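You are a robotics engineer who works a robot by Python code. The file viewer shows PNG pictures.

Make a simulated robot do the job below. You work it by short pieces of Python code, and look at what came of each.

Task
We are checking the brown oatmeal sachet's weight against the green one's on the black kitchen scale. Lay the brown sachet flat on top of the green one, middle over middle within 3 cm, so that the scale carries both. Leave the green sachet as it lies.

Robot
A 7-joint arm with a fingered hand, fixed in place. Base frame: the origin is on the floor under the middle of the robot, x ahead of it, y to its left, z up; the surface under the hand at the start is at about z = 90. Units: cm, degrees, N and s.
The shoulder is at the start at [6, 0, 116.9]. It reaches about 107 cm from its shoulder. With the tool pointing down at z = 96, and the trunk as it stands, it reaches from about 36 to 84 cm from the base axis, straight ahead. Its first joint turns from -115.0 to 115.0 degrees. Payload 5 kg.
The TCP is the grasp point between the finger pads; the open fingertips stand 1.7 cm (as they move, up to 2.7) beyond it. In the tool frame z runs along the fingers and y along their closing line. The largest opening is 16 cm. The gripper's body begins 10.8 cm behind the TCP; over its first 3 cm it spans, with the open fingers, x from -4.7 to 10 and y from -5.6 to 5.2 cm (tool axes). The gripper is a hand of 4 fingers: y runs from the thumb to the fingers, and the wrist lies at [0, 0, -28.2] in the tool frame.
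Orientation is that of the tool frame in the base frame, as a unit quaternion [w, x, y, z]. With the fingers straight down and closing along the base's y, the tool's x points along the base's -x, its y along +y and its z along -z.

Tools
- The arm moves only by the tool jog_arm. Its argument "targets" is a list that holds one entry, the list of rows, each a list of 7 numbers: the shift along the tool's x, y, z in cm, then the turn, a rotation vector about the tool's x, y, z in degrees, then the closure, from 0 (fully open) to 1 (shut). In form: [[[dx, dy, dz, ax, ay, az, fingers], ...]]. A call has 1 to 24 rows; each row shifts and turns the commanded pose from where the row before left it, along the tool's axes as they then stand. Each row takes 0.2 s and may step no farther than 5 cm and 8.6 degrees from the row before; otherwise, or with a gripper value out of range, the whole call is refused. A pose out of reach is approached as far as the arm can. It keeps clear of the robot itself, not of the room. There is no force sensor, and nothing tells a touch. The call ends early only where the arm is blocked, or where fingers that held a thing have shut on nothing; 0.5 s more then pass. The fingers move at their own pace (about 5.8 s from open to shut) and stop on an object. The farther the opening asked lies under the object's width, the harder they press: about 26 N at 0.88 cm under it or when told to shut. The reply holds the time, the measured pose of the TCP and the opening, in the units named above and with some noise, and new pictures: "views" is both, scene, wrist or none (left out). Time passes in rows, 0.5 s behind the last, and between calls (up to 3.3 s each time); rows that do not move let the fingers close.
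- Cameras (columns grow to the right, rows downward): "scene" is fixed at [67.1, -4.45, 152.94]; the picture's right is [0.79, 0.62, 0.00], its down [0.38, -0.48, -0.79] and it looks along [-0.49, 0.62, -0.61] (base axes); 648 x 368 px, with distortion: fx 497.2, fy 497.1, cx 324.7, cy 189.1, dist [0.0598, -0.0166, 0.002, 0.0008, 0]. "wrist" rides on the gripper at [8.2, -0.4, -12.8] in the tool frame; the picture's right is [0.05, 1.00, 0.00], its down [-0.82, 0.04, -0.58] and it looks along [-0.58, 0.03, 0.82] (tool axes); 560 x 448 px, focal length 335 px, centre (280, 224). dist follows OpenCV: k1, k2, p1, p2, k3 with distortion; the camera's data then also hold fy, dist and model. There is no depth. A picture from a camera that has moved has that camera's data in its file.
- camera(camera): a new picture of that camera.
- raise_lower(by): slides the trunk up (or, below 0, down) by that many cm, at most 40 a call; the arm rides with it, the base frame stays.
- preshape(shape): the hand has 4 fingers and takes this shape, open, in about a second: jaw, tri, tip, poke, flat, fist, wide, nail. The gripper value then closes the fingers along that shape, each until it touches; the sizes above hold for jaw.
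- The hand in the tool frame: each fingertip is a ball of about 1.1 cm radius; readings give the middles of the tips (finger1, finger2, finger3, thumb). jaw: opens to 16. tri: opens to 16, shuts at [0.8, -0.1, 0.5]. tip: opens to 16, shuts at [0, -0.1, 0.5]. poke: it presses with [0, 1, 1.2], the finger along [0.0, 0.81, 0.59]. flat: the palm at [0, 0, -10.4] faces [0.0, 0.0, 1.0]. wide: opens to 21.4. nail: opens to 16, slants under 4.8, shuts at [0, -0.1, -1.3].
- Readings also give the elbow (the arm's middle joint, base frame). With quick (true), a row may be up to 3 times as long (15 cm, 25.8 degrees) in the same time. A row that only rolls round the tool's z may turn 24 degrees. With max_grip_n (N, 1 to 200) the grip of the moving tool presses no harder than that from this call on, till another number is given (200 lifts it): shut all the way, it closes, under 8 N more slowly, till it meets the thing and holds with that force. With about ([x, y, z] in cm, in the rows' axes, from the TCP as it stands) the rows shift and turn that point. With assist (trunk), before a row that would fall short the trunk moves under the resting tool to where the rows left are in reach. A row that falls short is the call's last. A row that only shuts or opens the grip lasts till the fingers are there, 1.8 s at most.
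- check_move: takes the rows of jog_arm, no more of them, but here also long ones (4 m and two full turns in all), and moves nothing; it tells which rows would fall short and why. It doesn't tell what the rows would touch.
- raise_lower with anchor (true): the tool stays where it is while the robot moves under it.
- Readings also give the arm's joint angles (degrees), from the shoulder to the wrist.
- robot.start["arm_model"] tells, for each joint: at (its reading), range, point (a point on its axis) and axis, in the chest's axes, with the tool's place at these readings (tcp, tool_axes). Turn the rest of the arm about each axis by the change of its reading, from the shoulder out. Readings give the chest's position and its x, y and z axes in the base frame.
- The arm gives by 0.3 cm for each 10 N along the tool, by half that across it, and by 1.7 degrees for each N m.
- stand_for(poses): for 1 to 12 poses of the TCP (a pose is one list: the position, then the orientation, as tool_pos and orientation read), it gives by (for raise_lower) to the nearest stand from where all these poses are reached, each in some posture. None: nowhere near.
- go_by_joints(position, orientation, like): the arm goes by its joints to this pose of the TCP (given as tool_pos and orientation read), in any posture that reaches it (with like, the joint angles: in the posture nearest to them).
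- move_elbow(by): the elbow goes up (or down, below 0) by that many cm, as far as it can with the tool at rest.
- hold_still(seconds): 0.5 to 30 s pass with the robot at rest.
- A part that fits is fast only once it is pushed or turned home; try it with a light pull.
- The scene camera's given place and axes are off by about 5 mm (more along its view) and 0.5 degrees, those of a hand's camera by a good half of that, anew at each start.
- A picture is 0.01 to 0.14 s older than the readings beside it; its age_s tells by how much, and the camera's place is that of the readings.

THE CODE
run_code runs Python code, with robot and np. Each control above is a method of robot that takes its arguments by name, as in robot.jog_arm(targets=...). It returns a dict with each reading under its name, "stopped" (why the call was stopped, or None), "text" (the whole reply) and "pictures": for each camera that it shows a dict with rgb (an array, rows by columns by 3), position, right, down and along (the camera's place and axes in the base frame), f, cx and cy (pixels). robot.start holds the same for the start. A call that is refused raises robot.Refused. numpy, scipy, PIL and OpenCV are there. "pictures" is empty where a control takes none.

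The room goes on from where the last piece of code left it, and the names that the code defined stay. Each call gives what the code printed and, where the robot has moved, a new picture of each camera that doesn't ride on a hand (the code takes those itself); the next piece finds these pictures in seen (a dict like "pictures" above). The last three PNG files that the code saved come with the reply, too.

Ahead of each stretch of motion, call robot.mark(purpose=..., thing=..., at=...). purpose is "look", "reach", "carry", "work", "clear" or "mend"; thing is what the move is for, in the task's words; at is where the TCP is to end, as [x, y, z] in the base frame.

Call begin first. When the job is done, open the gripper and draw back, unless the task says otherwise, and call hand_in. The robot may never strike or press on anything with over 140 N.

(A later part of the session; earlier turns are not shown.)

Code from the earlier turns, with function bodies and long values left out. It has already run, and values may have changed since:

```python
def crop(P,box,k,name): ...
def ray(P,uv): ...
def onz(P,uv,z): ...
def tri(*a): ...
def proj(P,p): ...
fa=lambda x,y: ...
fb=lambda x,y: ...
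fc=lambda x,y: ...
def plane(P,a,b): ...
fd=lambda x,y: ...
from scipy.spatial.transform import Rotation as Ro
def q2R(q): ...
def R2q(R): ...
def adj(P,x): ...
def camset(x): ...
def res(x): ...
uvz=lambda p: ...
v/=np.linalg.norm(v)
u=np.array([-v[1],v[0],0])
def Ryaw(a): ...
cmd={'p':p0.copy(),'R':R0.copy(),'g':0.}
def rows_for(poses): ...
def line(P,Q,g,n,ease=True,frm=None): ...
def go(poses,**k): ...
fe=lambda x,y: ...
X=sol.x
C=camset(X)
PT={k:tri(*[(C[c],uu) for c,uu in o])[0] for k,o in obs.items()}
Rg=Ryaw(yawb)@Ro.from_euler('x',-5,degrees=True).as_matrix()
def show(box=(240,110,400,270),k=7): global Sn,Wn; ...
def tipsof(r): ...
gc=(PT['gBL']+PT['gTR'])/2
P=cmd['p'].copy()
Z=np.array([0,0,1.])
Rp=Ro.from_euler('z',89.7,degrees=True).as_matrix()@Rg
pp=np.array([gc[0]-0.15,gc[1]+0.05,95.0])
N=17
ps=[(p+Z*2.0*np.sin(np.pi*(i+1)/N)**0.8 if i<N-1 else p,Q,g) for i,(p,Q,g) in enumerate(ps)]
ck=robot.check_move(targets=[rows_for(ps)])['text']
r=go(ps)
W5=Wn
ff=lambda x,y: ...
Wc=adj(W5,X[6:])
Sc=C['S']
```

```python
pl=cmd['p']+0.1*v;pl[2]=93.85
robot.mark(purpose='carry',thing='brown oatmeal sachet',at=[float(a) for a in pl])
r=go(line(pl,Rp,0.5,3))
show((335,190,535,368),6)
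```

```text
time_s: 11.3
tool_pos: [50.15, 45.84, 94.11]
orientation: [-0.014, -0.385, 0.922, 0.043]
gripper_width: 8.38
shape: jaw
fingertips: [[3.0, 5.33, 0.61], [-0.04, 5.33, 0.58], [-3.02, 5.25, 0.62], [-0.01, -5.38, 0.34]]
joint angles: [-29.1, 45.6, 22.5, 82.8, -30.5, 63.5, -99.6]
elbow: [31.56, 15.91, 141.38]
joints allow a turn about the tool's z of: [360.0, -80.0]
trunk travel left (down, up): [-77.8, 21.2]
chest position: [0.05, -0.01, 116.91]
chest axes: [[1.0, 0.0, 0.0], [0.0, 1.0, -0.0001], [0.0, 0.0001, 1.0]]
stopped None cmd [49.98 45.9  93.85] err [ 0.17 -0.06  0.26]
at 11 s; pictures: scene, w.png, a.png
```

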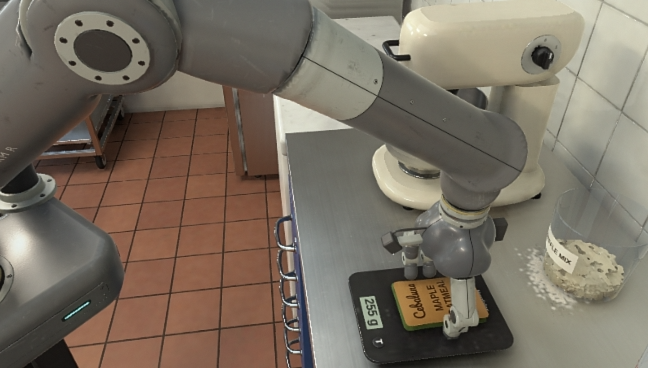

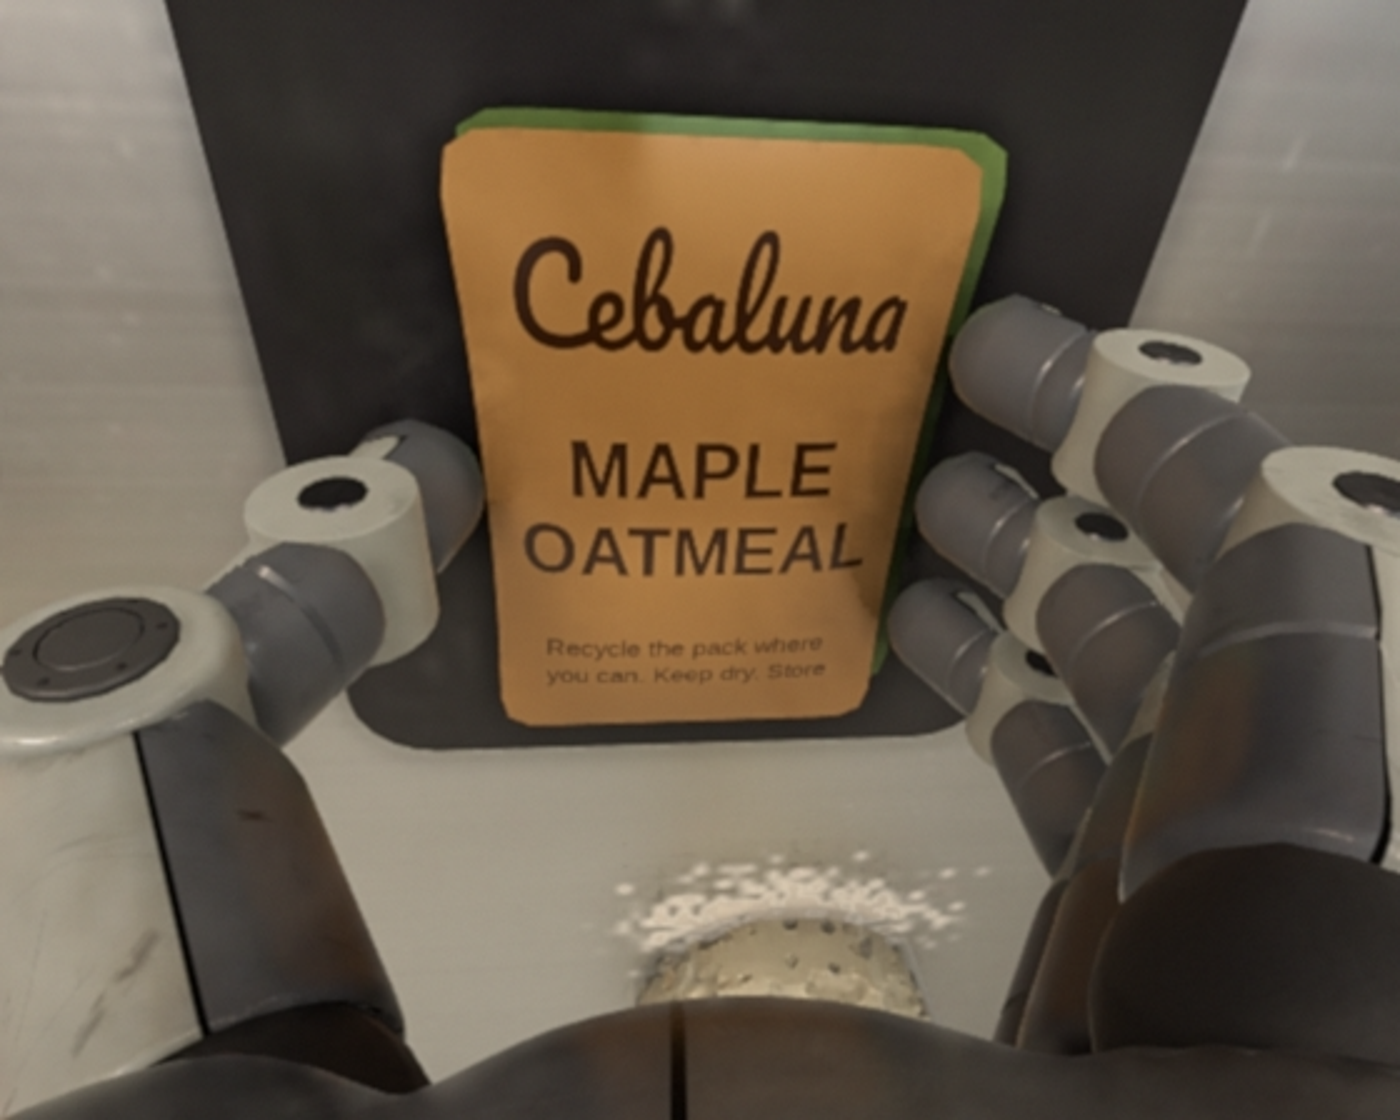

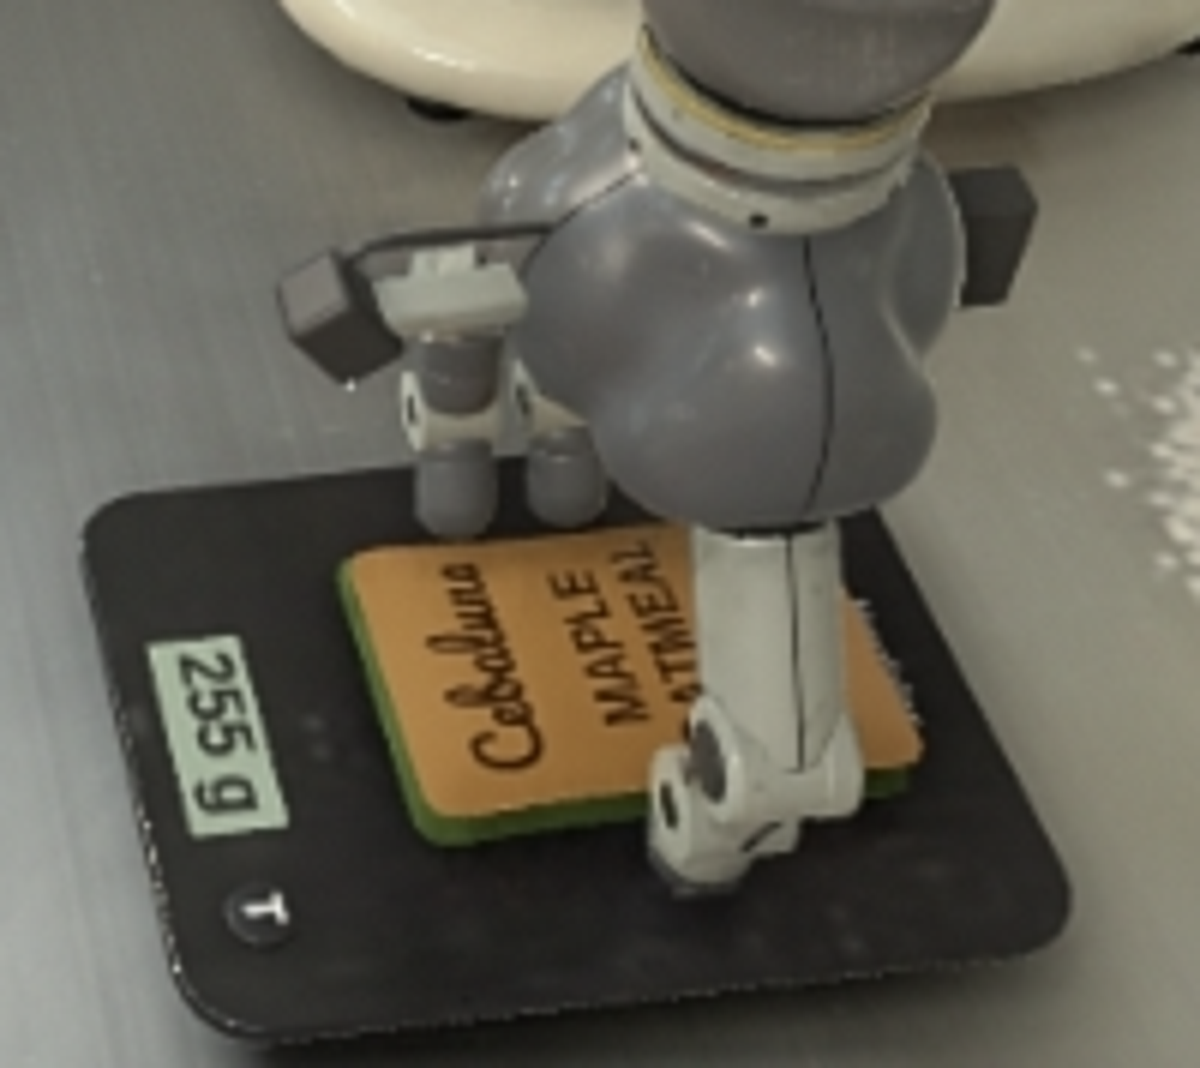

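```python
P=cmd['p'].copy();end=P+Z*17-u*9
robot.mark(purpose='clear',thing='brown oatmeal sachet',at=[float(a) for a in end])
r=go([(P,Rp,0.29)])
if r['gripper_width']>10.6:
    r=go([(P+Z*dz-u*du,Rp,0.29) for dz,du in [(1,0),(3,0.2),(6,1.2),(9.5,3),(12.7,5.2),(15.4,7.5),(17,9)]])
show((335,190,535,368),6)
```

```text
time_s: 13.0
tool_pos: [50.16, 45.82, 94.01]
orientation: [-0.015, -0.386, 0.921, 0.04]
gripper_width: 11.54
shape: jaw
fingertips: [[2.97, 6.72, 0.69], [-0.04, 6.67, 0.63], [-3.01, 6.7, 0.61], [-0.03, -7.57, 0.25]]
joint angles: [-29.3, 45.8, 22.4, 82.6, -30.7, 63.9, -99.6]
elbow: [31.46, 15.98, 141.53]
joints allow a turn about the tool's z of: [360.0, -80.0]
trunk travel left (down, up): [-77.8, 21.2]
chest position: [0.06, 0.0, 116.9]
chest axes: [[1.0, -0.0001, -0.0001], [0.0001, 1.0, -0.0002], [0.0001, 0.0002, 1.0]]
stopped None cmd [49.98 45.9  93.85] err [ 0.18 -0.08  0.16]
time_s: 14.9
tool_pos: [43.48, 39.53, 111.11]
orientation: [-0.014, -0.386, 0.921, 0.04]
gripper_width: 11.33
shape: jaw
fingertips: [[3.03, 6.75, 0.63], [-0.04, 6.67, 0.63], [-3.01, 6.7, 0.61], [0.05, -6.95, 0.39]]
joint angles: [-22.5, 21.9, 27.2, 94.4, -27.1, 77.3, -107.2]
elbow: [21.55, 8.41, 151.45]
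joints allow a turn about the tool's z of: [360.0, -70.0]
trunk travel left (down, up): [-77.8, 21.2]
chest position: [0.06, 0.01, 116.9]
chest axes: [[1.0, 0.0, -0.0001], [0.0, 1.0, -0.0003], [0.0001, 0.0003, 1.0]]
stopped None cmd [ 43.62  39.53 110.85] err [-0.14 -0.    0.26]
at 15 s; pictures: scene, w.png, a.png
```

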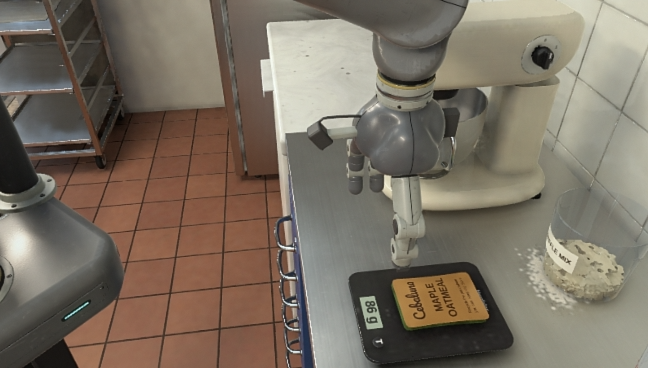

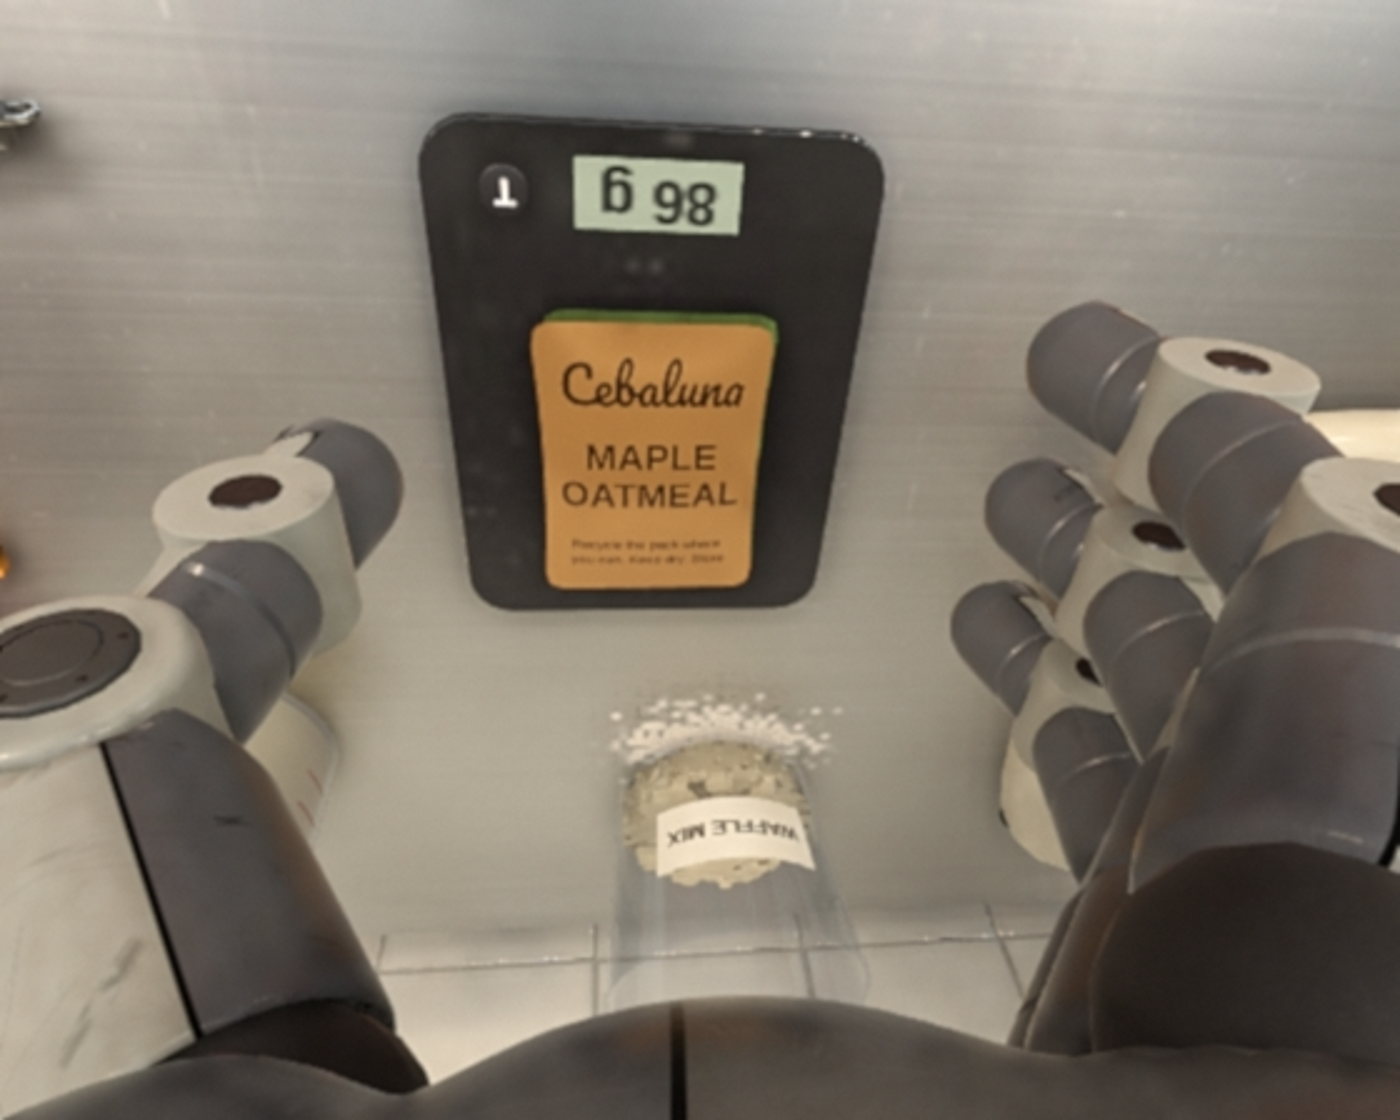

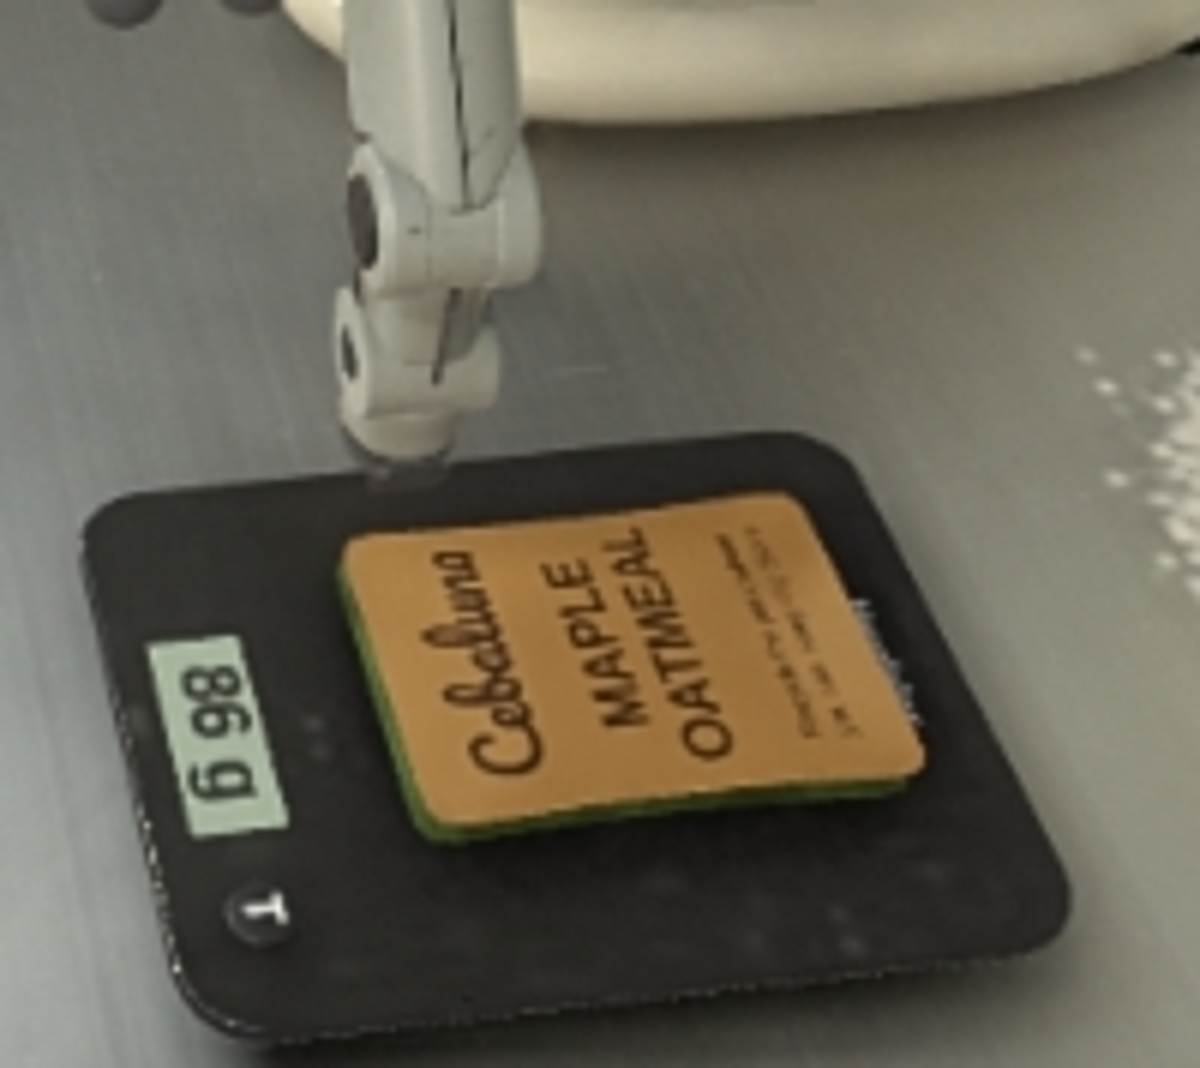

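```python
Wc=adj(Wn,X[6:])
cs=[tri((Sc,a),(Wc,b))[0] for a,b in [(ff(430,830),fe(528,319)),(ff(336,537),fe(779,325)),(ff(790,488),fe(747,588)),(ff(935,772),fe(549,589))]]
print(np.array([uvz(c) for c in cs]),'brown mid',uvz(np.mean(cs,0)),'green mid at start',uvz(gc))
print('green corners now',[uvz(tri((Sc,a),(Wc,b))[0]) for a,b in [(ff(424,848),fe(540,308)),(ff(331,563),fe(782,315))]])
print('green corner shift',onz(Sc,ff(424,848),92)-onz(Sc,fc(500,582),92))
```

```text
[[61.77  7.5  93.09]
 [61.76 -2.07 92.93]
 [74.2  -1.87 93.41]
 [74.5   7.33 93.1 ]] brown mid [68.06  2.72 93.13] green mid at start [67.87  2.99 92.31]
green corners now [array([61.79,  7.14, 91.88]), array([61.84, -2.43, 91.5 ])]
green corner shift [-0.25  0.2   0.  ]
at 15 s; pictures: none, as the robot has not moved
```

Request:
hand_in()

```text
Handed in.
```

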